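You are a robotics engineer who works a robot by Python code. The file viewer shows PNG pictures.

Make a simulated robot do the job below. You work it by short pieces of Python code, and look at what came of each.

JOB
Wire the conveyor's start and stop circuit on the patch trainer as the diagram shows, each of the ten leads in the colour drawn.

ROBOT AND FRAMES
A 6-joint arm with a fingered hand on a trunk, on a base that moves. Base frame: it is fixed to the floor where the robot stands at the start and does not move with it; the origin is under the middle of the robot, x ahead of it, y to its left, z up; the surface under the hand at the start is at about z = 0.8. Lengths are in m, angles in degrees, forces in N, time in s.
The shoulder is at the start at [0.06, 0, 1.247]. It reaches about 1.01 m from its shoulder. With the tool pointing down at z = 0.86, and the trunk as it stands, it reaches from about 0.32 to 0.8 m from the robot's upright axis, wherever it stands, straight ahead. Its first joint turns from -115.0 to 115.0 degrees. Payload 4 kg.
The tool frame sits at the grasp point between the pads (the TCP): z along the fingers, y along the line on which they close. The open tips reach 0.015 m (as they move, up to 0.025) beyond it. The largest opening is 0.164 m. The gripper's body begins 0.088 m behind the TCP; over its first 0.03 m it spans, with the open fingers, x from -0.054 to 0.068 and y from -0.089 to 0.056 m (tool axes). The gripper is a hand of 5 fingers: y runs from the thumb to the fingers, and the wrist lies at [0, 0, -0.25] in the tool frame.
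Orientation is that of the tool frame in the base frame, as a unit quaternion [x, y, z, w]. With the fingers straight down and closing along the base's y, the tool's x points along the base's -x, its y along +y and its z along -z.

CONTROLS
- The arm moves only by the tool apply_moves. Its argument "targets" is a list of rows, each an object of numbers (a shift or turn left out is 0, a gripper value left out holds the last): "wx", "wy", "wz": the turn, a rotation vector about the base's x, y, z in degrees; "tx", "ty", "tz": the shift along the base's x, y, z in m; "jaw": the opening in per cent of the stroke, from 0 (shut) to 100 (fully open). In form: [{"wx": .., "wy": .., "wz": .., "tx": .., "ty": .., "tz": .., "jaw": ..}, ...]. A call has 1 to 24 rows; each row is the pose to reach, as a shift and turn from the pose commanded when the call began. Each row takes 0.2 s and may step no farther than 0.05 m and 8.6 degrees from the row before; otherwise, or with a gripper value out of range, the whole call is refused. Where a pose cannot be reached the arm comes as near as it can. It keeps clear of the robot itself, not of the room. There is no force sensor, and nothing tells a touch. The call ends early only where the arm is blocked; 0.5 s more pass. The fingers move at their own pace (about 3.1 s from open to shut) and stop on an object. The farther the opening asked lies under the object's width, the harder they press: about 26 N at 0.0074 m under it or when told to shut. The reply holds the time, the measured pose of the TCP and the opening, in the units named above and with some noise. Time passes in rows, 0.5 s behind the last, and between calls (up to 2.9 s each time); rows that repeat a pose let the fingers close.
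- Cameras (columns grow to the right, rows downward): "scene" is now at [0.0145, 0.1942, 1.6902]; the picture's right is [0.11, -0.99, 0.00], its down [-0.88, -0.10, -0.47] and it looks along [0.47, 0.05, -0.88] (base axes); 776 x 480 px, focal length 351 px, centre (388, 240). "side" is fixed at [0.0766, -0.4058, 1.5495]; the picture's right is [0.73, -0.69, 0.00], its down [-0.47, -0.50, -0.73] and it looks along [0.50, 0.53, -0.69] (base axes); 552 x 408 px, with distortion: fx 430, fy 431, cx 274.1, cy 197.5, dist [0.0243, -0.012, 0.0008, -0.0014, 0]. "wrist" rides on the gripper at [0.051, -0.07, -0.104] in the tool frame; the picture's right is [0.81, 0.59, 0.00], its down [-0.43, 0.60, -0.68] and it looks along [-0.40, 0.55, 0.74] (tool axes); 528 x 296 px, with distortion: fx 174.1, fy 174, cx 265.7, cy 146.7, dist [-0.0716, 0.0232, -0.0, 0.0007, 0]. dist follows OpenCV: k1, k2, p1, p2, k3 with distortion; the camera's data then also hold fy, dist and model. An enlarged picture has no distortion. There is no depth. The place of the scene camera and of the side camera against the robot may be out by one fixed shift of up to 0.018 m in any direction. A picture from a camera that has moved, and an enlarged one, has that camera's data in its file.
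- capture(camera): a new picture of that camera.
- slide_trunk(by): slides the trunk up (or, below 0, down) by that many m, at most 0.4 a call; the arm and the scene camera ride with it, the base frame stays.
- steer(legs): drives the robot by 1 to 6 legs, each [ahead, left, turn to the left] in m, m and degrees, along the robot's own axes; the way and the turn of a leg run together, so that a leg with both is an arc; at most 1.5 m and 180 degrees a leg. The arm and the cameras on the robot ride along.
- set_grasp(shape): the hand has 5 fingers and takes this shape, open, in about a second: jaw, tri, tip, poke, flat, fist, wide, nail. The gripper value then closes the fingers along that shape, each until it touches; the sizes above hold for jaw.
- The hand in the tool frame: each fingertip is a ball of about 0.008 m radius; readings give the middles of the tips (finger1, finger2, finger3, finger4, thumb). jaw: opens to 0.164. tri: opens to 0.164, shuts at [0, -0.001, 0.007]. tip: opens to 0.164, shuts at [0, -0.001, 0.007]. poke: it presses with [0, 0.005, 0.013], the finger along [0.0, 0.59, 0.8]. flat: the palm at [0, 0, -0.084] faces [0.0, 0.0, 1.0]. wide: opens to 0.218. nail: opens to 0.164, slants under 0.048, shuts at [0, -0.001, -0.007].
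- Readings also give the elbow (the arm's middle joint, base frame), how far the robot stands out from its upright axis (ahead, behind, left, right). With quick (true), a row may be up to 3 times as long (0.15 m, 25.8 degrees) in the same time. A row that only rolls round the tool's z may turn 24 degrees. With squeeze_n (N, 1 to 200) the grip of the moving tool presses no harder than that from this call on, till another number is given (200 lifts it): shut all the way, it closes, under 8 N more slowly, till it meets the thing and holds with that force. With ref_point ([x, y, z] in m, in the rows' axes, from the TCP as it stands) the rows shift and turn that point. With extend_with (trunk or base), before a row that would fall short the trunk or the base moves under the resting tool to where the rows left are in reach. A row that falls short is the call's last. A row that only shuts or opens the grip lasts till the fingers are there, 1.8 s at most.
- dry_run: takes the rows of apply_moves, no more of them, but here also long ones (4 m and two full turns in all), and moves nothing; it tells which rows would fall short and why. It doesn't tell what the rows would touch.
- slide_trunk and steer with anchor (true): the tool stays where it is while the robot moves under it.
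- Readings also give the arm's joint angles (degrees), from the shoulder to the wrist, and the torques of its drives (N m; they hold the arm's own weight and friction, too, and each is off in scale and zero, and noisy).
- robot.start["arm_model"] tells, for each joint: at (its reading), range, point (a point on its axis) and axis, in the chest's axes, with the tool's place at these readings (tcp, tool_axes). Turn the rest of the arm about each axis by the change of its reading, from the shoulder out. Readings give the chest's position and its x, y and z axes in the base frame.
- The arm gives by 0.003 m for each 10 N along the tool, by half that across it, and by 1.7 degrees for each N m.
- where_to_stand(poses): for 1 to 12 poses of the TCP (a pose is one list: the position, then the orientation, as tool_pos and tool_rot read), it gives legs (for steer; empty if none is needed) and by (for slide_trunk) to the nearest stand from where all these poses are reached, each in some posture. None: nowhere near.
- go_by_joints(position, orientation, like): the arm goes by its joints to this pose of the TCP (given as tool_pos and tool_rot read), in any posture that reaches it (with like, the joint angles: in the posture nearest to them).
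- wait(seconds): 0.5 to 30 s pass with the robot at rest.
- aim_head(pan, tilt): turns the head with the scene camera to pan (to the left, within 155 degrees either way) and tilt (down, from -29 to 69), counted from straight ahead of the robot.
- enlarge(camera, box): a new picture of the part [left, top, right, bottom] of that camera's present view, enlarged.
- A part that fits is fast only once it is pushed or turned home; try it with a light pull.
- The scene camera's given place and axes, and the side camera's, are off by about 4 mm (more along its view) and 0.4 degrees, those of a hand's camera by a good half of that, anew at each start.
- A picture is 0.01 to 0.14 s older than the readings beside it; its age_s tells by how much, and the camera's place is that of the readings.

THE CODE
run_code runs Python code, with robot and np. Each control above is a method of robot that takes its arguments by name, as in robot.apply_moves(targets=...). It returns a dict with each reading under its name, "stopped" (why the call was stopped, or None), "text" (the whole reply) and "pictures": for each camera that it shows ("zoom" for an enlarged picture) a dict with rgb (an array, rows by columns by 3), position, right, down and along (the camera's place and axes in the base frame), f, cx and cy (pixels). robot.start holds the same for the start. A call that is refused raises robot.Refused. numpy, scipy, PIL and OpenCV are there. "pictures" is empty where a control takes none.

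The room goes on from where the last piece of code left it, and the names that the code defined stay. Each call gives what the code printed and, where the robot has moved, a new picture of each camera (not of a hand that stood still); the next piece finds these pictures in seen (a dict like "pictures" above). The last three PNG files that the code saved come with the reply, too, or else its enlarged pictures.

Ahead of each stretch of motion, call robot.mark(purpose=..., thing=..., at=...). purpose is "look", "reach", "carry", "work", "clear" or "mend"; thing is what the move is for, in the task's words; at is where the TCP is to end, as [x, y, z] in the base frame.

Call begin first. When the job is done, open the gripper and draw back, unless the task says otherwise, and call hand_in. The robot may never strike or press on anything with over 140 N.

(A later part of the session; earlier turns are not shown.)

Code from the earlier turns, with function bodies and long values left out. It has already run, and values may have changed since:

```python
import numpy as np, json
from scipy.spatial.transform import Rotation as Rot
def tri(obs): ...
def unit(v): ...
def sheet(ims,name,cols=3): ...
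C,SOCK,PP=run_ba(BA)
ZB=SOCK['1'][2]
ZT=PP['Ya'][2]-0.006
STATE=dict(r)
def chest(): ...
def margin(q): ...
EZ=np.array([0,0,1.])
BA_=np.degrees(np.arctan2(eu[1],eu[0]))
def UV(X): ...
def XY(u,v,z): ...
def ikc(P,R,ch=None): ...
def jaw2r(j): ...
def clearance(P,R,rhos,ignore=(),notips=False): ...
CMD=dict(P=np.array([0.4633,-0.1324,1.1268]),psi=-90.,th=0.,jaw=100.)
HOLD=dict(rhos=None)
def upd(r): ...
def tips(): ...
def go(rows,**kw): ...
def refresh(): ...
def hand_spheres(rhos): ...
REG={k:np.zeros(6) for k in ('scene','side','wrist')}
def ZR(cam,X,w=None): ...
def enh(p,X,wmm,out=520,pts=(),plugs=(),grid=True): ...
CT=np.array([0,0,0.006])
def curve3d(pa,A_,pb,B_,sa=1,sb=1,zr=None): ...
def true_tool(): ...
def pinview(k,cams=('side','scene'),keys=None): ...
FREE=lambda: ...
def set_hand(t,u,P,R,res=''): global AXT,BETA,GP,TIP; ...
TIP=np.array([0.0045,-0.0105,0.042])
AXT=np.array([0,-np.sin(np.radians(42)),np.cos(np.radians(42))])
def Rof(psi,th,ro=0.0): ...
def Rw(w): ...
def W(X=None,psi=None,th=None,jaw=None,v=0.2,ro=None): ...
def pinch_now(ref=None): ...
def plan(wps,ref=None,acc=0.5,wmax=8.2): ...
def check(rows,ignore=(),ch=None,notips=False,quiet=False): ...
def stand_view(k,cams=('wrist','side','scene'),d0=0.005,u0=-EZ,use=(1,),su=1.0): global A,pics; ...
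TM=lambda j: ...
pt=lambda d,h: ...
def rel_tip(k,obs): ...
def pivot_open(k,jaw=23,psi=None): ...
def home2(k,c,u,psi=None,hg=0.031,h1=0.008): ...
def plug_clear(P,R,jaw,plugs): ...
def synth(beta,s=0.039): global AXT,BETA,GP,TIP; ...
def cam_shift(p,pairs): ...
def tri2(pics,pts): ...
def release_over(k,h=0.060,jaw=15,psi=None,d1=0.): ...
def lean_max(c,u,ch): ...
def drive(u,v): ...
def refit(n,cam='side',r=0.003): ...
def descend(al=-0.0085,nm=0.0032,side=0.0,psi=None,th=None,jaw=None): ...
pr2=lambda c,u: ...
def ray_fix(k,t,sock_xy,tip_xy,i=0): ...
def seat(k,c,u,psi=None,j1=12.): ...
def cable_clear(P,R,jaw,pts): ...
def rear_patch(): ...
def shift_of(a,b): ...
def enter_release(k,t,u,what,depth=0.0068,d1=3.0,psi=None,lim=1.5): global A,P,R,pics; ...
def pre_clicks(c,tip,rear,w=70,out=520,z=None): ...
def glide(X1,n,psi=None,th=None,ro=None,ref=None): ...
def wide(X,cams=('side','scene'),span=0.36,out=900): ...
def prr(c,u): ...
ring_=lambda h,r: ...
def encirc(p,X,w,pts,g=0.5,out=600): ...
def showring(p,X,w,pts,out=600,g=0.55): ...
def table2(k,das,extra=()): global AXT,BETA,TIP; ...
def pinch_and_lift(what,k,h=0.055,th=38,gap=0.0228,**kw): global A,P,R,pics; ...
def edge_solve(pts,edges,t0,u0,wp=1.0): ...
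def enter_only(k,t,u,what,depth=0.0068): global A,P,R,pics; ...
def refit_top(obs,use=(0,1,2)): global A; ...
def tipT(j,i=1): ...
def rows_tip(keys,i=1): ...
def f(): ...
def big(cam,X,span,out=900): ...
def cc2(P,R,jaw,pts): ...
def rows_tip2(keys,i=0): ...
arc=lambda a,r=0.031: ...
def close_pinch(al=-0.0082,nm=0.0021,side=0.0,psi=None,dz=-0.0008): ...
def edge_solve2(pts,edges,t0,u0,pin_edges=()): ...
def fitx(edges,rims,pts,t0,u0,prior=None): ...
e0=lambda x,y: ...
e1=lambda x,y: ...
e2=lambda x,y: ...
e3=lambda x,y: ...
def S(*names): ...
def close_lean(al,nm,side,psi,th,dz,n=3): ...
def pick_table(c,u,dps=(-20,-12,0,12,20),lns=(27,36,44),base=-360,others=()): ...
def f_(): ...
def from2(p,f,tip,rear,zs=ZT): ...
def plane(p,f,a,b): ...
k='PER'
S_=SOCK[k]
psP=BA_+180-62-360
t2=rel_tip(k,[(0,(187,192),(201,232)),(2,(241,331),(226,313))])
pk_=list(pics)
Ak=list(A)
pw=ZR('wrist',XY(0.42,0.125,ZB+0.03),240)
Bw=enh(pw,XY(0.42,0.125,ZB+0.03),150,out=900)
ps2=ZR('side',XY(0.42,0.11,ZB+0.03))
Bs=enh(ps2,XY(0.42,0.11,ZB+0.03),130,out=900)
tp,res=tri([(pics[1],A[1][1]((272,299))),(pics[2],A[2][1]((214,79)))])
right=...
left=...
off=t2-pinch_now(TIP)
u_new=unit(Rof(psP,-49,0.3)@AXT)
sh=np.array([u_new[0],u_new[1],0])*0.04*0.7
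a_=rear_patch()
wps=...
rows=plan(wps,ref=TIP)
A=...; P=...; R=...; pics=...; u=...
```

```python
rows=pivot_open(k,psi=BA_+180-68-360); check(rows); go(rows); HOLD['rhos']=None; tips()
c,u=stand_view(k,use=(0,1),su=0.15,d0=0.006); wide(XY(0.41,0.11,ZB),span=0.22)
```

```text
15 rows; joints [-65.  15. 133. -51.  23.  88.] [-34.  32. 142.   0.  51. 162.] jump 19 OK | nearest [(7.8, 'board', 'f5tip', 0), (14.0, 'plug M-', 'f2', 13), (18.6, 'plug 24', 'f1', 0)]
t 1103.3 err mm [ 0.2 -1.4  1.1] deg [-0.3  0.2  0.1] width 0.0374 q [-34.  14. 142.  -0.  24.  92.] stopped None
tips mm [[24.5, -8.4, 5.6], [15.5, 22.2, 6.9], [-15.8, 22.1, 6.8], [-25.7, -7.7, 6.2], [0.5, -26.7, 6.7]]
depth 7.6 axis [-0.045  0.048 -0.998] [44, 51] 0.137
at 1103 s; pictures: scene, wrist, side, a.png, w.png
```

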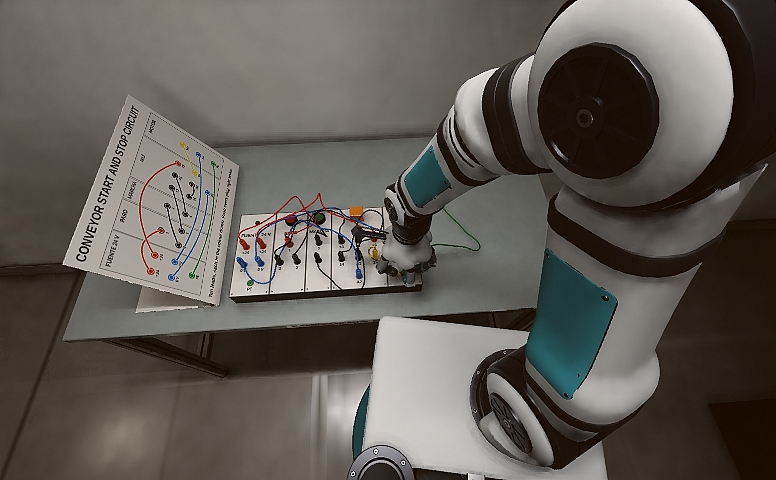

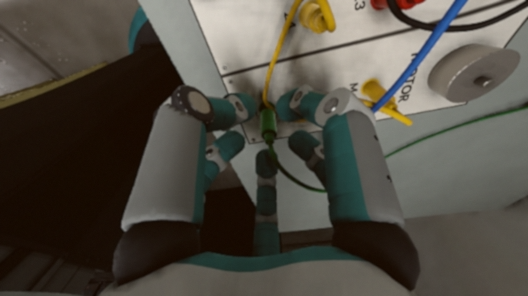

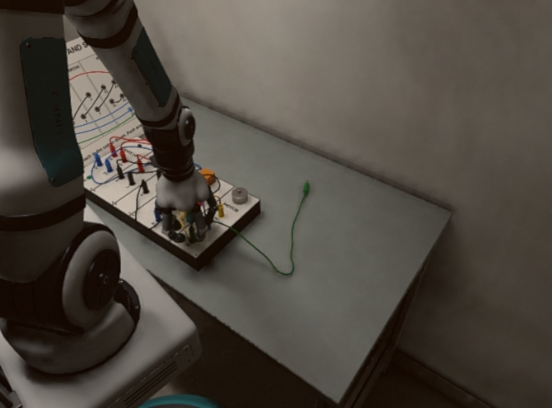

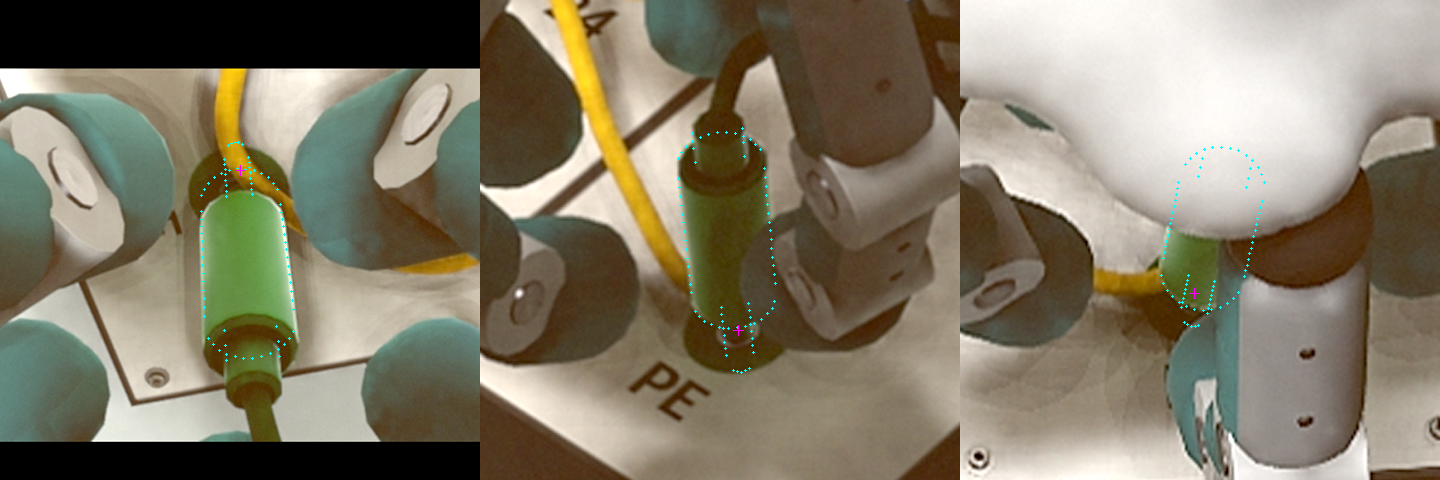

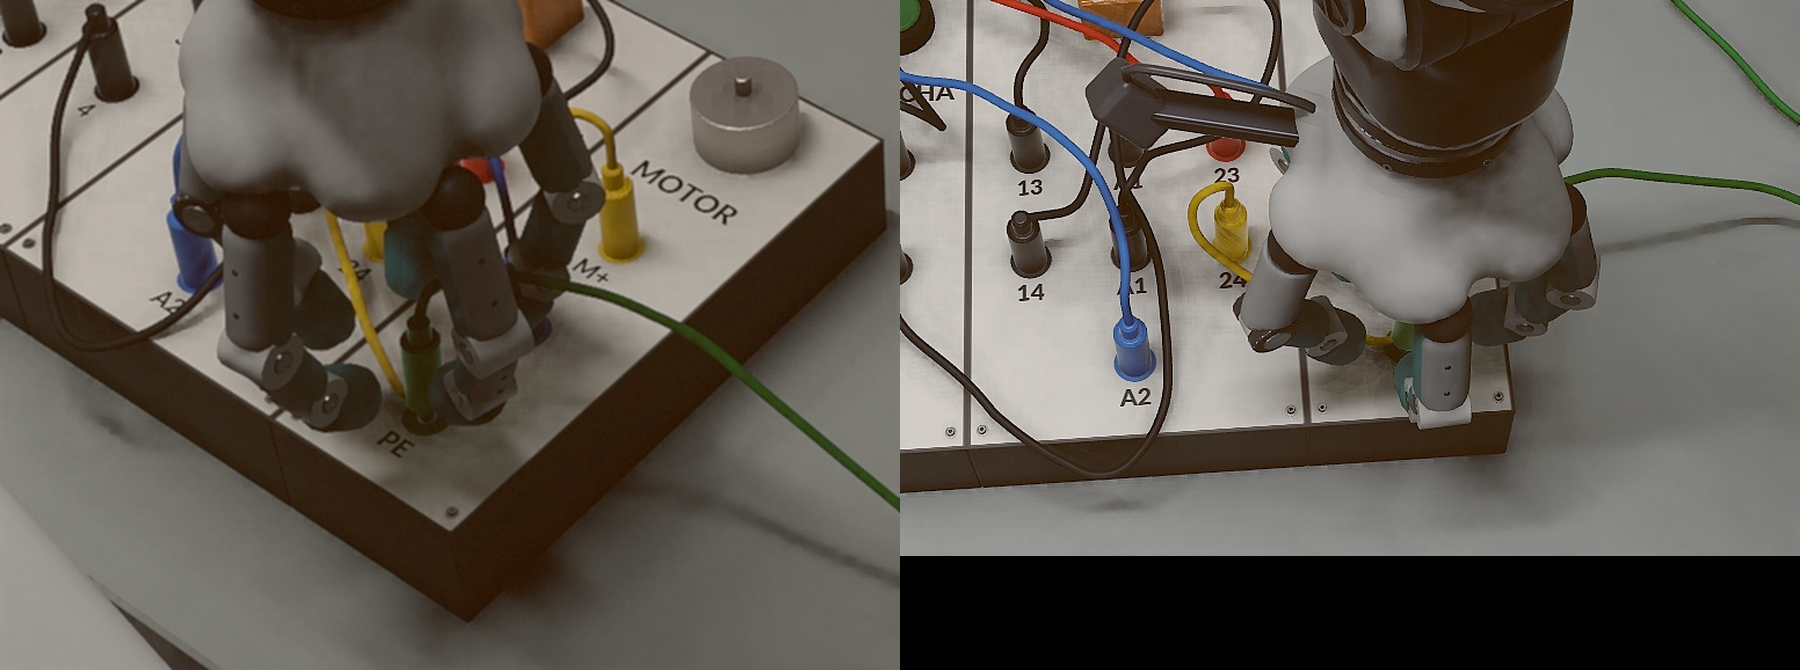

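```python
gp=[S_+EZ*0.008,c-u*0.0225]
yR=[S_+XY(*(np.array(p)*1e-3)) for p in ((2,3,2),(8,-7,2),(16,-13,5),(25,-14,11),(31,-10,18),(36,-1,26),(40,11,34),(45,22,44),(51,28,53),(59,28,61),(70,24,64),(83,15,63),(92,4,59))]
def plug_d(P_,R_,j):
    Sx,nm=hand_spheres([jaw2r(j)]*5); X=P_+Sx[:,:3]@R_.T; Q=np.linspace(gp[0],gp[1],12)
    d=np.linalg.norm(X[:,None]-Q[None],axis=2).min(1)-Sx[:,3]-0.006; i=np.argmin(d); return round(float(d[i])*1e3,1),'green',nm[i]
res=[]
for hd_ in (80,90,100,110):
  for ln in (30,38,46):
    for j in (45,55,65):
      for ro_ in (-10,0,10):
        for uu in (0.020,0.022):
            R_=Rof(hd_+BA_-360,ln,ro_); worst=(99,)
            for vv in (-0.027,-0.012,0.0,0.012,0.025):
                P_=S_+XY(uu,vv,0.0115)-R_@tipT(j,1)
                cl=[x for x in clearance(P_,R_,[jaw2r(j)]*5)[:3] if not (x[1]=='board' and x[2] in ('f2tip','f2') and x[0]>1)]
                worst=min([worst,plug_d(P_,R_,j)]+[(float(a),b,c_) for a,b,c_ in cl])
            q=ikc(P_,R_)
            if q is not None: res.append((worst,hd_,ln,j,ro_,uu,round(margin(q))))
res.sort(reverse=True)
for r in res[:15]: print(r)
print([r for r in res if r[4]==0][:6])
```

```text
((6.6, 'green', 'f2'), 100, 30, 65, -10, 0.022, -4)
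((6.2, 'plug M-', 'f2'), 80, 46, 65, 10, 0.022, 2)
((5.9, 'green', 'f2'), 80, 46, 55, 0, 0.022, -3)
((5.5, 'green', 'f2'), 90, 46, 65, -10, 0.022, -5)
((5.3, 'plug M-', 'f2'), 80, 38, 65, 10, 0.022, 3)
((5.3, 'plug 24', 'f1tip'), 80, 46, 55, 10, 0.022, 3)
((5.0, 'plug M-', 'f2'), 90, 38, 65, 0, 0.022, 0)
((4.9, 'green', 'f2tip'), 100, 46, 65, -10, 0.02, -1)
((4.9, 'green', 'f2tip'), 100, 38, 65, -10, 0.02, -3)
((4.9, 'green', 'f2tip'), 90, 46, 65, 0, 0.02, 0)
((4.9, 'green', 'f2tip'), 90, 38, 65, 0, 0.02, 0)
((4.9, 'green', 'f2tip'), 80, 38, 65, 10, 0.02, 3)
((4.8, 'plug M-', 'f2'), 100, 38, 65, -10, 0.022, -3)
((4.7, 'plug 24', 'f1tip'), 80, 46, 55, 10, 0.02, 3)
((4.7, 'green', 'f2'), 90, 38, 65, -10, 0.022, -6)
[((5.9, 'green', 'f2'), 80, 46, 55, 0, 0.022, -3), ((5.0, 'plug M-', 'f2'), 90, 38, 65, 0, 0.022, 0), ((4.9, 'green', 'f2tip'), 90, 46, 65, 0, 0.02, 0), ((4.9, 'green', 'f2tip'), 90, 38, 65, 0, 0.02, 0), ((4.6, 'plug M-', 'f2'), 90, 46, 55, 0, 0.02, 1), ((4.4, 'plug M-', 'f2'), 90, 46, 65, 0, 0.022, 0)]
at 1103 s; pictures: none, as the robot has not moved
```

```python
cp,cR=chest()
cgb2,ugb2=None,None
poses={}
for nm_,(hd_,ln,j,ro_,uu) in {'rk90':(90,42,60,0,0.0215),'rk80':(80,46,55,0,0.022)}.items():
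    R_=Rof(hd_+BA_-360,ln,ro_)
    for vv in (-0.027,0.025): poses[nm_+str(vv)]=(S_+XY(uu,vv,0.0115)-R_@tipT(j,1),R_)
R_=Rof(CMD['psi'],0); poses['seatPER']=(S_+EZ*0.01-R_@CT,R_)
R_=Rof(27+BA_,38); poses['pickGb']=(XY(0.70,-0.005,ZT+0.008)-R_@TM(22),R_)
for da in (-35,-20,0):
    R_=Rof(BA_+180+da,-48); poses['insPEL%d'%da]=(SOCK['PEL']-R_@np.array([0,-0.02,0.034]),R_)
R_=Rof(BA_+180-35,0); poses['seatPEL']=(SOCK['PEL']+EZ*0.01-R_@CT,R_)
for dz_ in (0,0.05,0.09,0.13):
    print('dz',dz_)
    for n_,(P_,R_) in poses.items():
        q=ikc(P_,R_,(cp+EZ*dz_,cR)); print('  ',n_,None if q is None else (np.round(q).astype(int).tolist(),round(margin(q))))
```

```text
dz 0
   rk90-0.027 ([-4, 24, 0, 146, 73, 44, 14], 1)
   rk900.025 ([-14, 24, 0, 146, 83, 42, 14], 1)
   rk80-0.027 ([-1, 26, 0, 149, 85, 46, 7], -2)
   rk800.025 ([-12, 25, 0, 150, 97, 45, 7], -3)
   seatPER ([-34, 20, 0, 141, 0, 19, 92], 6)
   pickGb ([-7, 47, 0, 108, 116, 20, 38], 39)
   insPEL-35 ([-88, 56, 0, 82, -46, 72, 140], 9)
   insPEL-20 ([-89, 51, 0, 94, -57, 61, 139], 20)
   insPEL0 ([-89, 44, 0, 108, -76, 49, 143], 23)
   seatPEL ([-69, 44, 0, 95, 0, 41, 94], 40)
dz 0.05
   rk90-0.027 ([-4, 35, 0, 143, 81, 42, 3], 4)
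   rk900.025 ([-14, 35, 0, 143, 92, 42, 3], 4)
   rk80-0.027 ([-1, 37, 0, 146, 93, 46, -4], 1)
   rk800.025 ([-12, 37, 0, 146, 105, 47, -4], 1)
   seatPER ([-34, 30, 0, 139, 0, 11, 92], 8)
   pickGb ([-7, 54, 0, 105, 124, 22, 29], 40)
   insPEL-35 ([-88, 62, 0, 79, -47, 70, 142], 11)
   insPEL-20 ([-89, 57, 0, 91, -59, 59, 143], 22)
   insPEL0 ([-89, 51, 0, 106, -80, 48, 148], 23)
   seatPEL ([-69, 50, 0, 93, 0, 37, 94], 43)
dz 0.09
   rk90-0.027 ([-4, 43, 0, 140, 87, 42, -5], 7)
   rk900.025 ([-14, 43, 0, 140, 97, 42, -5], 7)
   rk80-0.027 ([-1, 46, 0, 142, 98, 47, -11], 5)
   rk800.025 ([-12, 46, 0, 142, 109, 48, -11], 5)
   seatPER ([-34, 37, 0, 137, 1, 6, 91], 10)
   pickGb ([-7, 60, 0, 101, 129, 24, 24], 35)
   insPEL-35 ([-88, 68, 0, 76, -48, 68, 144], 13)
   insPEL-20 ([-89, 62, 0, 88, -60, 58, 145], 23)
   insPEL0 ([-89, 57, 0, 103, -82, 47, 152], 20)
   seatPEL ([-69, 55, 0, 91, 0, 34, 94], 43)
dz 0.13
   rk90-0.027 ([-4, 51, 0, 136, 92, 42, -11], 11)
   rk900.025 ([-14, 51, 0, 136, 102, 43, -11], 11)
   rk80-0.027 ([-1, 54, 0, 138, 102, 47, -16], 9)
   rk800.025 ([-12, 54, 0, 138, 113, 50, -16], 9)
   seatPER ([-34, 45, 0, 134, 3, 1, 89], 13)
   pickGb ([-7, 66, 0, 97, 132, 25, 20], 32)
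   insPEL-35 ([-88, 73, 0, 72, -48, 67, 145], 14)
   insPEL-20 ([-89, 68, 0, 84, -61, 57, 147], 23)
   insPEL0 ([-89, 62, 0, 99, -84, 47, 155], 17)
   seatPEL ([-69, 60, 0, 89, 0, 31, 94], 43)
at 1103 s; pictures: none, as the robot has not moved
```

```python
def sweep_eval(hd_,ln,j,ro_,uu,vs=(-0.027,-0.014,0.0,0.012,0.025),fi=1):
    R_=Rof(hd_+BA_-360,ln,ro_); worst=(99,); mg=99
    for vv in vs:
        P_=S_+XY(uu,vv,0.0115)-R_@tipT(j,fi)
        cl=[x for x in clearance(P_,R_,[jaw2r(j)]*5)[:3] if not (x[1]=='board' and x[2] in ('f%dtip'%(fi+1),'f%d'%(fi+1)) and x[0]>1)]
        worst=min([worst,plug_d(P_,R_,j)]+[(float(a),b,c_) for a,b,c_ in cl])
        if vv in (vs[0],vs[-1]):
            q=ikc(P_,R_); mg=min(mg,-99 if q is None else margin(q))
    return worst,round(mg,1)
res=[]
for hd_ in (85,95,105,115):
  for ln in (24,30,36,42):
    for j in (55,65,80):
      for ro_ in (-10,0,10,20):
        for uu in (0.0195,0.0215):
            w_,mg=sweep_eval(hd_,ln,j,ro_,uu)
            if mg>=2: res.append((w_,hd_,ln,j,ro_,uu,mg))
res.sort(reverse=True)
for r in res[:14]: print(r)
```

```text
((6.4, 'green', 'f2tip'), 85, 42, 80, 10, 0.0215, np.float64(3.2))
((6.4, 'green', 'f2tip'), 85, 36, 80, 10, 0.0215, np.float64(3.3))
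((6.0, 'plug 24', 'f1tip'), 85, 30, 80, 10, 0.0215, np.float64(3.9))
((4.6, 'plug M-', 'f2'), 105, 36, 80, 0, 0.0215, np.float64(2.5))
((4.4, 'green', 'f2tip'), 115, 42, 80, -10, 0.0195, np.float64(2.2))
((4.4, 'green', 'f2tip'), 115, 30, 80, 0, 0.0195, np.float64(3.3))
((4.4, 'green', 'f2tip'), 105, 42, 80, 0, 0.0195, np.float64(3.8))
((4.4, 'green', 'f2tip'), 105, 36, 80, 0, 0.0195, np.float64(2.2))
((4.4, 'green', 'f2tip'), 95, 42, 80, 10, 0.0195, np.float64(6.5))
((4.4, 'green', 'f2tip'), 95, 36, 80, 10, 0.0195, np.float64(6.0))
((4.4, 'green', 'f2tip'), 85, 42, 80, 20, 0.0195, np.float64(9.7))
((4.4, 'green', 'f2tip'), 85, 42, 80, 10, 0.0195, np.float64(2.9))
((4.4, 'green', 'f2tip'), 85, 42, 65, 10, 0.0195, np.float64(4.0))
((4.4, 'green', 'f2tip'), 85, 36, 80, 10, 0.0195, np.float64(3.0))
at 1103 s; pictures: none, as the robot has not moved
```

```python
CM0=dict(CMD); f20=pinch_now(tipT(CMD['jaw'],1)); print(np.round(UV(f20-S_)*1e3,1))
psR=85+BA_-360
rowsA=rows_tip2([(S_+XY(0.0225,-0.024,0.030),-253,24,47,6,4),(S_+XY(0.021,-0.029,0.0135),psR,42,65,10,3)],i=1)
def show_rows(rows,fi=1):
    for w in rows:
        R_=Rw(w); q=ikc(w['P'],R_); print(np.round(UV(w['P']+R_@tipT(w['jaw'],fi)-S_)*1e3),round(w['psi']),round(w['th']),round(w['jaw']),np.round(q[3:]).astype(int),plug_d(w['P'],R_,w['jaw']),[(float(a),b,c_) for a,b,c_ in clearance(w['P'],R_,[jaw2r(w['jaw'])]*5)[:2]],cc2(w['P'],R_,w['jaw'],yR))
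print(check(rowsA)); show_rows(rowsA)
print([round(np.degrees(Rot.from_matrix(Rw(b)@Rw(a).T).magnitude()),1) for a,b in zip([CMD]+rowsA[:-1],rowsA)],[round(np.linalg.norm(b['P']-a['P']),3) for a,b in zip([CMD]+rowsA[:-1],rowsA)])
```

```text
[ 22.  -13.8  37.3]
7 rows; joints [-30.  15. 141.  14.  26.  33.] [ -4.  24. 143.  65.  47.  79.] jump 14 OK | nearest [(4.5, 'board', 'f2tip', 6), (15.6, 'plug M-', 'f2tip', 0), (30.1, 'plug 24', 'f1tip', 4)]
True
[ 22. -16.  35.] -241 6 29 [141  14  26  79] (10.6, 'green', 'f2tip') [(15.6, 'plug M-', 'f2tip'), (26.5, 'board', 'f2tip')] (8.2, 'f1')
[ 22. -19.  34.] -245 12 35 [141  26  29  68] (12.3, 'green', 'f2tip') [(16.5, 'plug M-', 'f2tip'), (24.7, 'board', 'f2tip')] (6.4, 'f1')
[ 22. -21.  32.] -249 18 41 [141  36  32  59] (14.1, 'green', 'f2tip') [(17.8, 'plug M-', 'f2tip'), (22.8, 'board', 'f2tip')] (3.9, 'f1')
[ 22. -24.  30.] -253 24 47 [141  44  36  52] (16.1, 'green', 'f2tip') [(18.2, 'plug M-', 'f1tip'), (21.0, 'board', 'f2tip')] (1.3, 'f1tip')
[ 22. -26.  24.] -257 30 53 [141  52  39  45] (17.4, 'green', 'f2tip') [(15.5, 'board', 'f2tip'), (17.1, 'plug M-', 'f1tip')] (-3.3, 'f1tip')
[ 22. -27.  19.] -261 36 59 [142  59  43  38] (18.8, 'green', 'f2tip') [(10.0, 'board', 'f2tip'), (16.1, 'plug M-', 'f1tip')] (-5.8, 'f1tip')
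[ 21. -29.  13.] -265 42 65 [143  65  47  33] (20.3, 'green', 'f2tip') [(4.5, 'board', 'f2tip'), (15.9, 'plug M-', 'f1tip')] (-0.7, 'f1tip')
[np.float64(7.3), np.float64(7.4), np.float64(7.5), np.float64(7.6), np.float64(7.6), np.float64(7.7), np.float64(7.8)] [np.float64(0.003), np.float64(0.003), np.float64(0.003), np.float64(0.004), np.float64(0.001), np.float64(0.001), np.float64(0.002)]
at 1103 s; pictures: none, as the robot has not moved
```

```python
robot.mark(purpose='mend',thing='yellow lead lying on the motor PE socket: push its loop aside',at=[float(x) for x in rowsA[-1]['P']])
go(rowsA); tips(); refresh()
P,R=true_tool(); REG['wrist']=np.zeros(6); P,R=true_tool(); T=P+np.array(STATE['fingertips'])@R.T; print(np.round([UV(x-S_)*1e3 for x in T],1))
Xc=S_+XY(0.02,0,0.02); pics=[ZR('wrist',Xc,200),ZR('side',Xc),ZR('scene',Xc)]
A=[enh(p,Xc,130,out=620,pts=[S_,SOCK['M-'],T[1],T[0]]) for p in pics]; sheet([a[0] for a in A],'a.png')
```

```text
t 1105.2 err mm [ 2.4 -1.6 -1.2] deg [-0.1  0.4  0.1] width 0.0803 q [ -4.  23. 142.  64.  48.  34.] stopped None
tips mm [[44.7, -15.1, 6.9], [27.5, 39.2, 5.9], [-28.2, 39.3, 6.5], [-45.8, -14.9, 6.9], [-0.1, -48.7, 6.8]]
[[ 41.6  17.3  54.4]
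 [ 14.9 -21.7  22.6]
 [-39.8 -16.8  32.2]
 [-47.1  24.7  70.6]
 [  3.8  45.6  84.6]]
at 1106 s; pictures: scene, wrist, side, a.png
```

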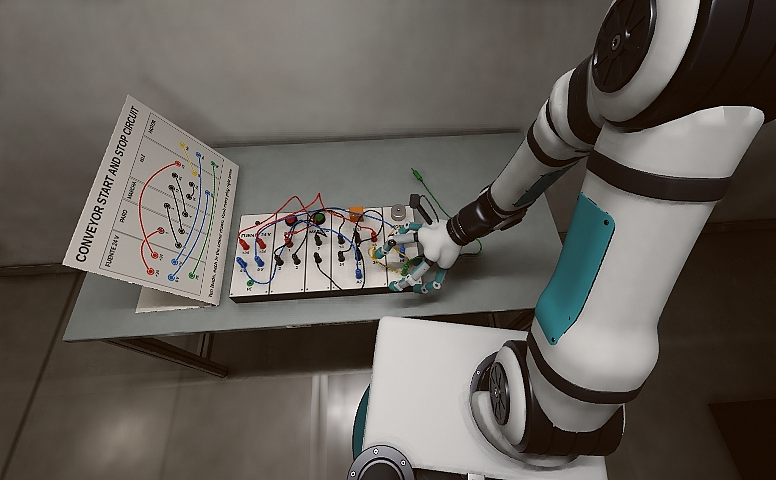

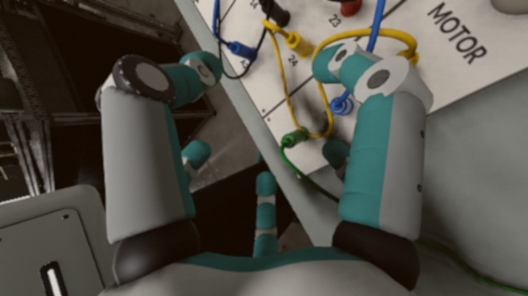

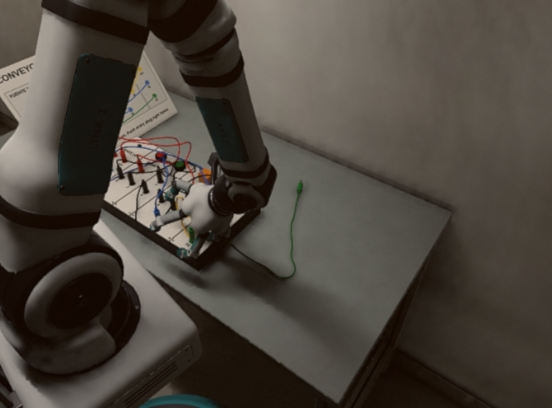

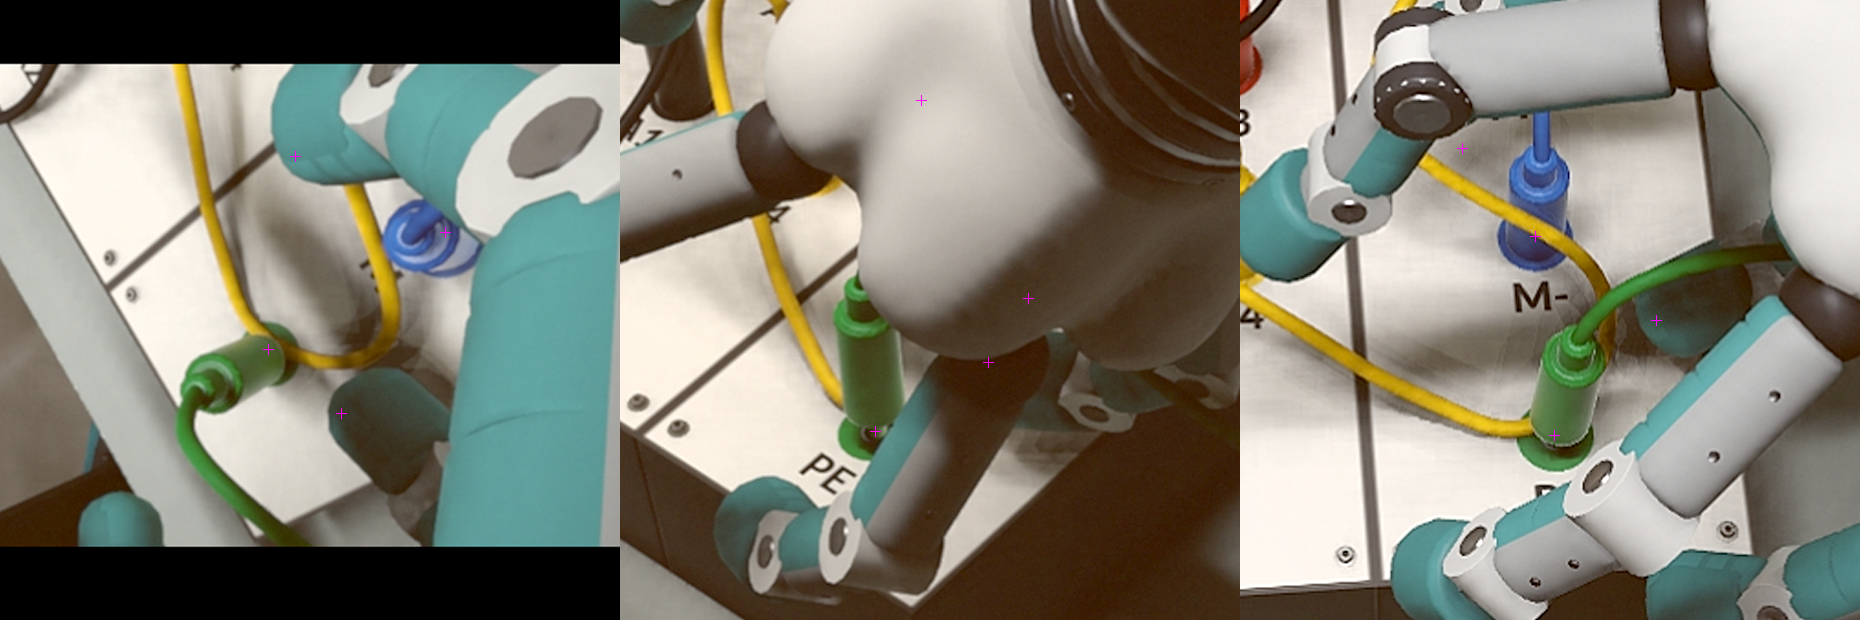

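```python
r_=refresh(); print([k_ for k_ in r_.keys()]); 
if 'fingertips' in r_: upd(r_)
tips(); P,R=true_tool(); T=P+np.array(STATE['fingertips'])@R.T; print(np.round([UV(x-S_)*1e3 for x in T],1)); print(np.round((P-CMD['P'])*1e3,1))
Tm=[P+R@tipT(65,i) for i in range(5)]; print(np.round([UV(x-S_)*1e3 for x in Tm],1))
X,res=tri([(pics[0],A[0][1]((372,412))),(pics[2],A[2][1]((445,312)))]); print('f2 seen',np.round(UV(X-S_)*1e3,1),np.round(np.array(res)*1e3,1))
A2_=[enh(p,Xc,130,out=620,pts=[S_,SOCK['M-'],Tm[1],Tm[0]]) for p in (pics[0],pics[2])]; sheet([a[0] for a in A2_],'a.png')
```

```text
['stopped', 'text', 'taken', 'pictures']
tips mm [[44.7, -15.1, 6.9], [27.5, 39.2, 5.9], [-28.2, 39.3, 6.5], [-45.8, -14.9, 6.9], [-0.1, -48.7, 6.8]]
[[ 41.6  17.1  54.5]
 [ 14.9 -21.9  22.7]
 [-39.8 -17.   32.3]
 [-47.1  24.5  70.6]
 [  3.8  45.4  84.6]]
[ 0.7 -0.8  0.6]
[[ 55.7  18.4  55. ]
 [ 21.3 -30.   14.1]
 [-49.3 -24.   27.1]
 [-58.6  28.1  76. ]
 [  6.3  54.3  93.2]]
f2 seen [ 18.6 -26.6  17.9] [1.8 1.8]
at 1106 s; pictures: a.png
```

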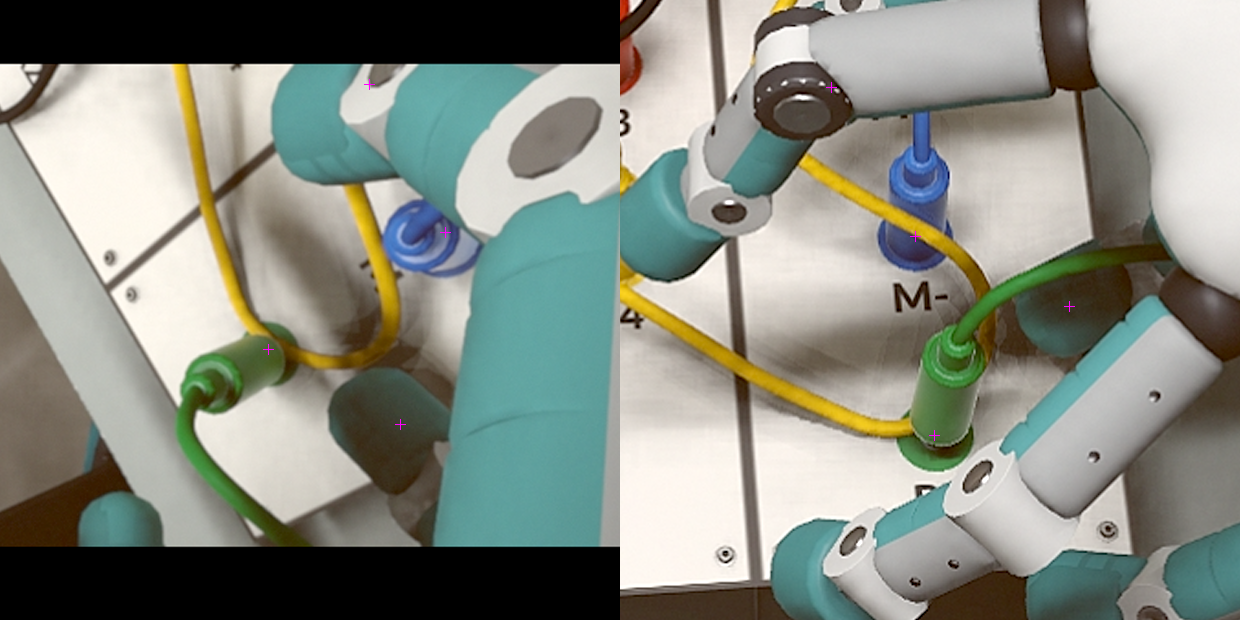

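```python
pics=[ZR('wrist',Xc,200),ZR('scene',Xc)]
A=[enh(p,Xc,130,out=800,pts=[S_,SOCK['M-'],Tm[1],Tm[0]]) for p in pics]; sheet([a[0] for a in A],'a.png')
rowsB=rows_tip2([(S_+XY(0.0215,-0.018,0.0112),None,None,None,None,1),(S_+XY(0.022,0.012,0.0112),None,None,None,None,3),(S_+XY(0.024,0.030,0.0112),None,None,None,None,2),(S_+XY(0.024,0.030,0.0112),None,None,None,None,1)],i=1)
print(check(rowsB)); show_rows(rowsB)
```

```text
7 rows; joints [-15.  24. 142.  68.  45.  32.] [ -7.  25. 143.  75.  47.  34.] jump 3 OK | nearest [(1.3, 'plug M-', 'f2', 5), (2.2, 'board', 'f2tip', 0), (7.9, 'plug 24', 'f1tip', 3)]
True
[ 21. -18.  11.] -265 42 65 [143  68  47  32] (12.8, 'green', 'f2tip') [(2.2, 'board', 'f2tip'), (16.2, 'plug M-', 'f2tip')] (-7.1, 'f1')
[22. -8. 11.] -265 42 65 [143  69  46  33] (7.9, 'green', 'f2tip') [(2.2, 'board', 'f2tip'), (11.6, 'plug M-', 'f2tip')] (-7.0, 'f1')
[22.  2. 11.] -265 42 65 [143  71  46  33] (6.9, 'green', 'f2tip') [(2.2, 'board', 'f2tip'), (9.1, 'plug M-', 'f2')] (-3.0, 'f2')
[22. 12. 11.] -265 42 65 [143  73  45  33] (8.0, 'green', 'f2') [(2.2, 'board', 'f2tip'), (6.6, 'plug M-', 'f2')] (-1.6, 'f2')
[23. 21. 11.] -265 42 65 [142  74  45  33] (10.0, 'green', 'f2') [(2.2, 'board', 'f2tip'), (3.0, 'plug M-', 'f2')] (-1.7, 'f2')
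[24. 30. 11.] -265 42 65 [142  75  45  34] (12.4, 'green', 'f2') [(1.3, 'plug M-', 'f2'), (2.2, 'board', 'f2tip')] (-3.2, 'f2')
[24. 30. 11.] -265 42 65 [142  75  45  34] (12.4, 'green', 'f2') [(1.3, 'plug M-', 'f2'), (2.2, 'board', 'f2tip')] (-3.2, 'f2')
at 1106 s; pictures: a.png
```

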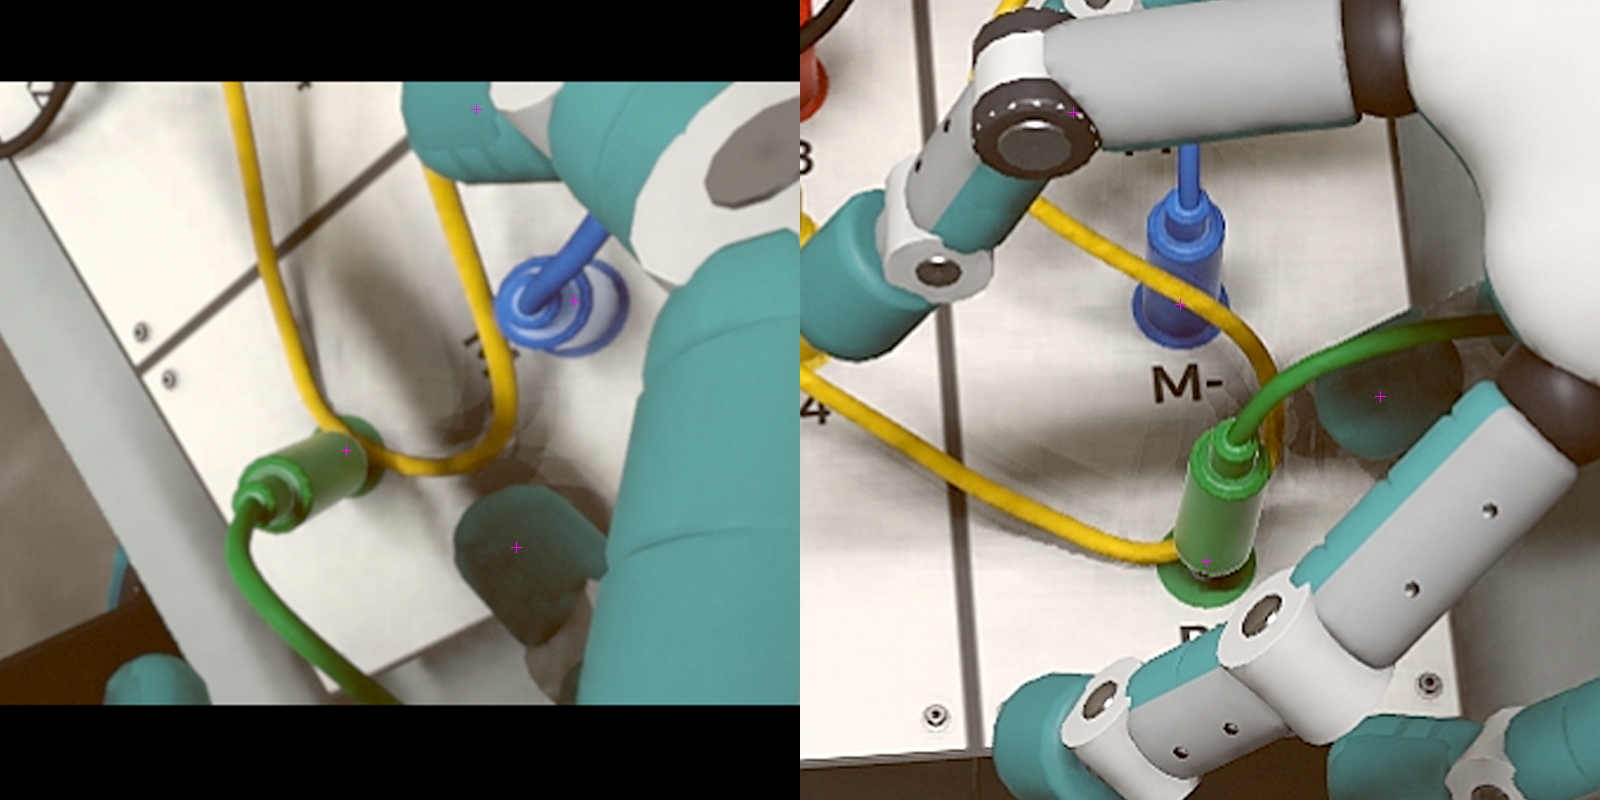

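```python
rowsB=rows_tip2([(S_+XY(0.0215,-0.018,0.0112),None,None,None,None,1),(S_+XY(0.0215,0.010,0.0112),None,None,None,None,3),(S_+XY(0.020,0.032,0.0112),None,None,None,None,2)],i=1)
print(check(rowsB)); show_rows(rowsB[-2:]); go(rowsB); tips(); refresh()
Xc=S_+XY(0.02,0.02,0.02); pics=[ZR('wrist',Xc,220),ZR('side',Xc),ZR('scene',Xc)]
A=[enh(p,Xc,150,out=620,pts=[S_]) for p in pics]; sheet([a[0] for a in A],'a.png')
```

```text
6 rows; joints [-16.  24. 143.  68.  45.  32.] [ -7.  24. 143.  76.  47.  33.] jump 3 OK | nearest [(2.2, 'board', 'f2tip', 0), (4.1, 'plug M-', 'f2', 5), (7.4, 'plug 24', 'f1tip', 4)]
True
[21. 21. 11.] -265 42 65 [143  74  45  33] (7.8, 'green', 'f2') [(2.2, 'board', 'f2tip'), (5.1, 'plug M-', 'f2')] (-0.1, 'f2')
[20. 32. 11.] -265 42 65 [143  76  45  33] (9.0, 'green', 'f2') [(2.2, 'board', 'f2tip'), (4.1, 'plug M-', 'f2')] (0.9, 'f2')
t 1107.2 err mm [ 0.6 -1.4 -0.5] deg [-0.3  0.3  0.1] width 0.1074 q [-16.  24. 143.  75.  45.  35.] stopped None
tips mm [[58.5, -18.9, 6.9], [36.0, 49.9, 7.5], [-36.2, 49.9, 6.5], [-57.7, -18.5, 6.6], [-0.4, -60.6, 6.4]]
at 1107 s; pictures: scene, wrist, side, a.png
```

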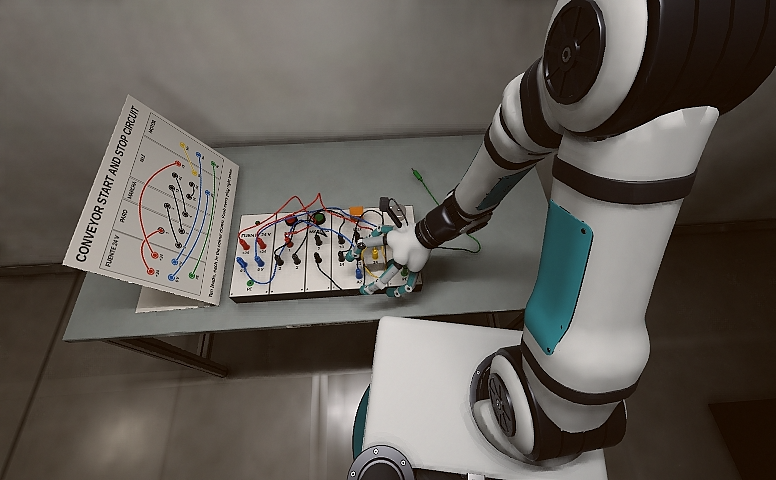

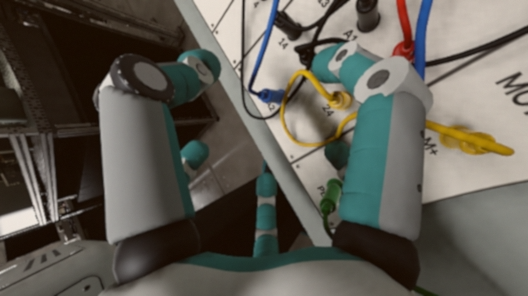

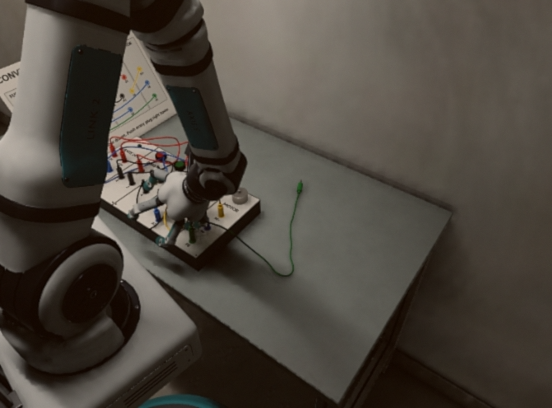

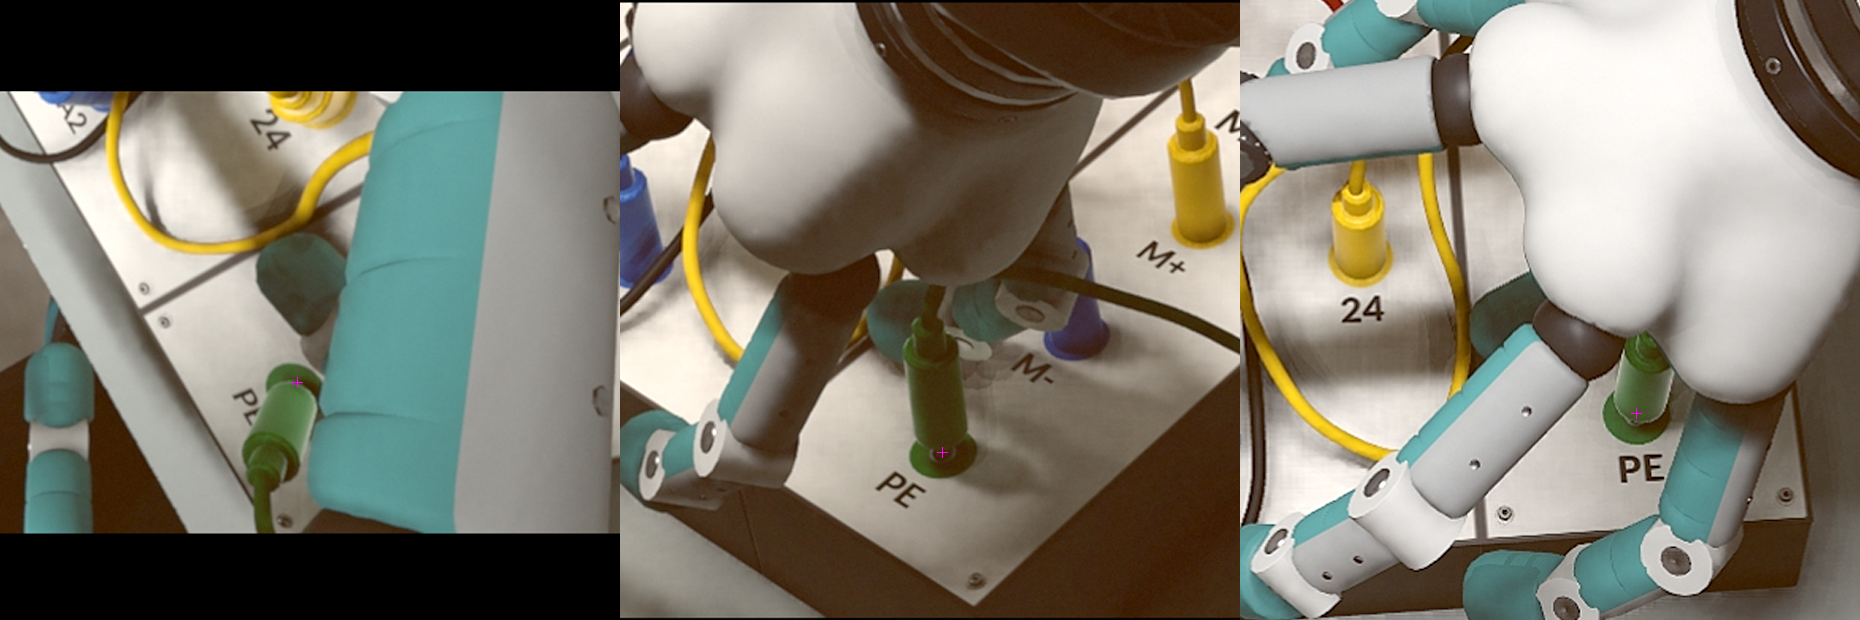

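```python
rowsC=rows_tip2([(S_+XY(0.020,0.024,0.026),None,41,60,None,1),(S_+XY(0.020,0.008,0.042),-258,32,48,8,2),(S_+XY(0.022,-0.014,0.041),CM0['psi'],0,23,0,5)],i=1)
print(check(rowsC)); show_rows(rowsC)
print([ (plug_d(w['P'],Rw(w),w['jaw']+10)[0],float(clearance(w['P'],Rw(w),[jaw2r(w['jaw']+10)]*5)[0][0])) for w in rowsC])
print([round(np.degrees(Rot.from_matrix(Rw(b)@Rw(a).T).magnitude()),1) for a,b in zip([CMD]+rowsC[:-1],rowsC)])
```

```text
8 rows; joints [-34.  14. 140.   0.  24.  37.] [-14.  22. 143.  72.  45.  92.] jump 14 OK | nearest [(8.6, 'plug M-', 'f2', 0), (17.0, 'board', 'f2tip', 0), (17.9, 'plug 24', 'f1tip', 0)]
True
[20. 24. 26.] -265 41 60 [143  72  45  37] (8.2, 'green', 'f2') [(8.6, 'plug M-', 'f2'), (17.0, 'board', 'f2tip')] (6.7, 'f2')
[20. 16. 34.] -261 36 54 [142  63  43  43] (7.9, 'green', 'f2') [(11.7, 'plug M-', 'f2'), (19.4, 'plug 24', 'f1tip')] (8.6, 'f2')
[20.  8. 42.] -258 32 48 [141  55  41  48] (6.5, 'green', 'f2') [(14.3, 'plug M-', 'f2'), (23.0, 'plug 24', 'f1tip')] (11.7, 'f2tip')
[20.  4. 42.] -254 26 43 [141  46  37  54] (5.4, 'green', 'f2tip') [(13.6, 'plug M-', 'f2'), (20.5, 'plug 24', 'f1tip')] (11.5, 'f2tip')
[21. -1. 42.] -250 19 38 [140  37  34  61] (4.9, 'green', 'f2tip') [(13.5, 'plug M-', 'f2'), (21.9, 'plug 24', 'f1tip')] (11.6, 'f2tip')
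[21. -5. 41.] -246 13 33 [141  27  30  69] (5.4, 'green', 'f2tip') [(13.9, 'plug M-', 'f2'), (26.9, 'plug 24', 'f1tip')] (12.0, 'f2tip')
[ 22. -10.  41.] -242 6 28 [141  15  27  79] (6.7, 'green', 'f2tip') [(15.0, 'plug M-', 'f2'), (32.2, 'board', 'f2tip')] (12.1, 'f1')
[ 22. -14.  41.] -238 0 23 [142   0  24  92] (8.9, 'green', 'f2tip') [(16.5, 'plug M-', 'f2tip'), (32.0, 'board', 'f1tip')] (11.5, 'f1')
[(9.8, 6.6), (10.3, 7.3), (9.0, 9.1), (9.5, 9.0), (10.8, 9.1), (12.5, 9.9), (14.6, 11.4), (17.1, 13.6)]
[np.float64(1.0), np.float64(6.1), np.float64(6.1), np.float64(8.2), np.float64(8.1), np.float64(8.0), np.float64(7.9), np.float64(7.8)]
at 1107 s; pictures: none, as the robot has not moved
```

```python
robot.mark(purpose='reach',thing='green plug standing in the motor PE socket',at=[float(x) for x in rowsC[-1]['P']])
go(rowsC); tips(); c,u=stand_view(k,use=(0,1),su=0.15,d0=0.007); wide(XY(0.41,0.11,ZB),span=0.22)
```

```text
t 1109.2 err mm [1.1 0.2 0.4] deg [-0.2 -0.2 -0.1] width 0.0432 q [-34.  13. 142.  -0.  25.  92.] stopped None
tips mm [[27.8, -9.3, 6.5], [17.7, 22.8, 6.0], [-16.7, 23.2, 5.5], [-26.6, -8.9, 6.2], [-0.3, -28.7, 5.8]]
depth 8.7 axis [-0.035  0.034 -0.999] [46, 50] 0.103
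at 1109 s; pictures: scene, wrist, side, a.png, w.png
```

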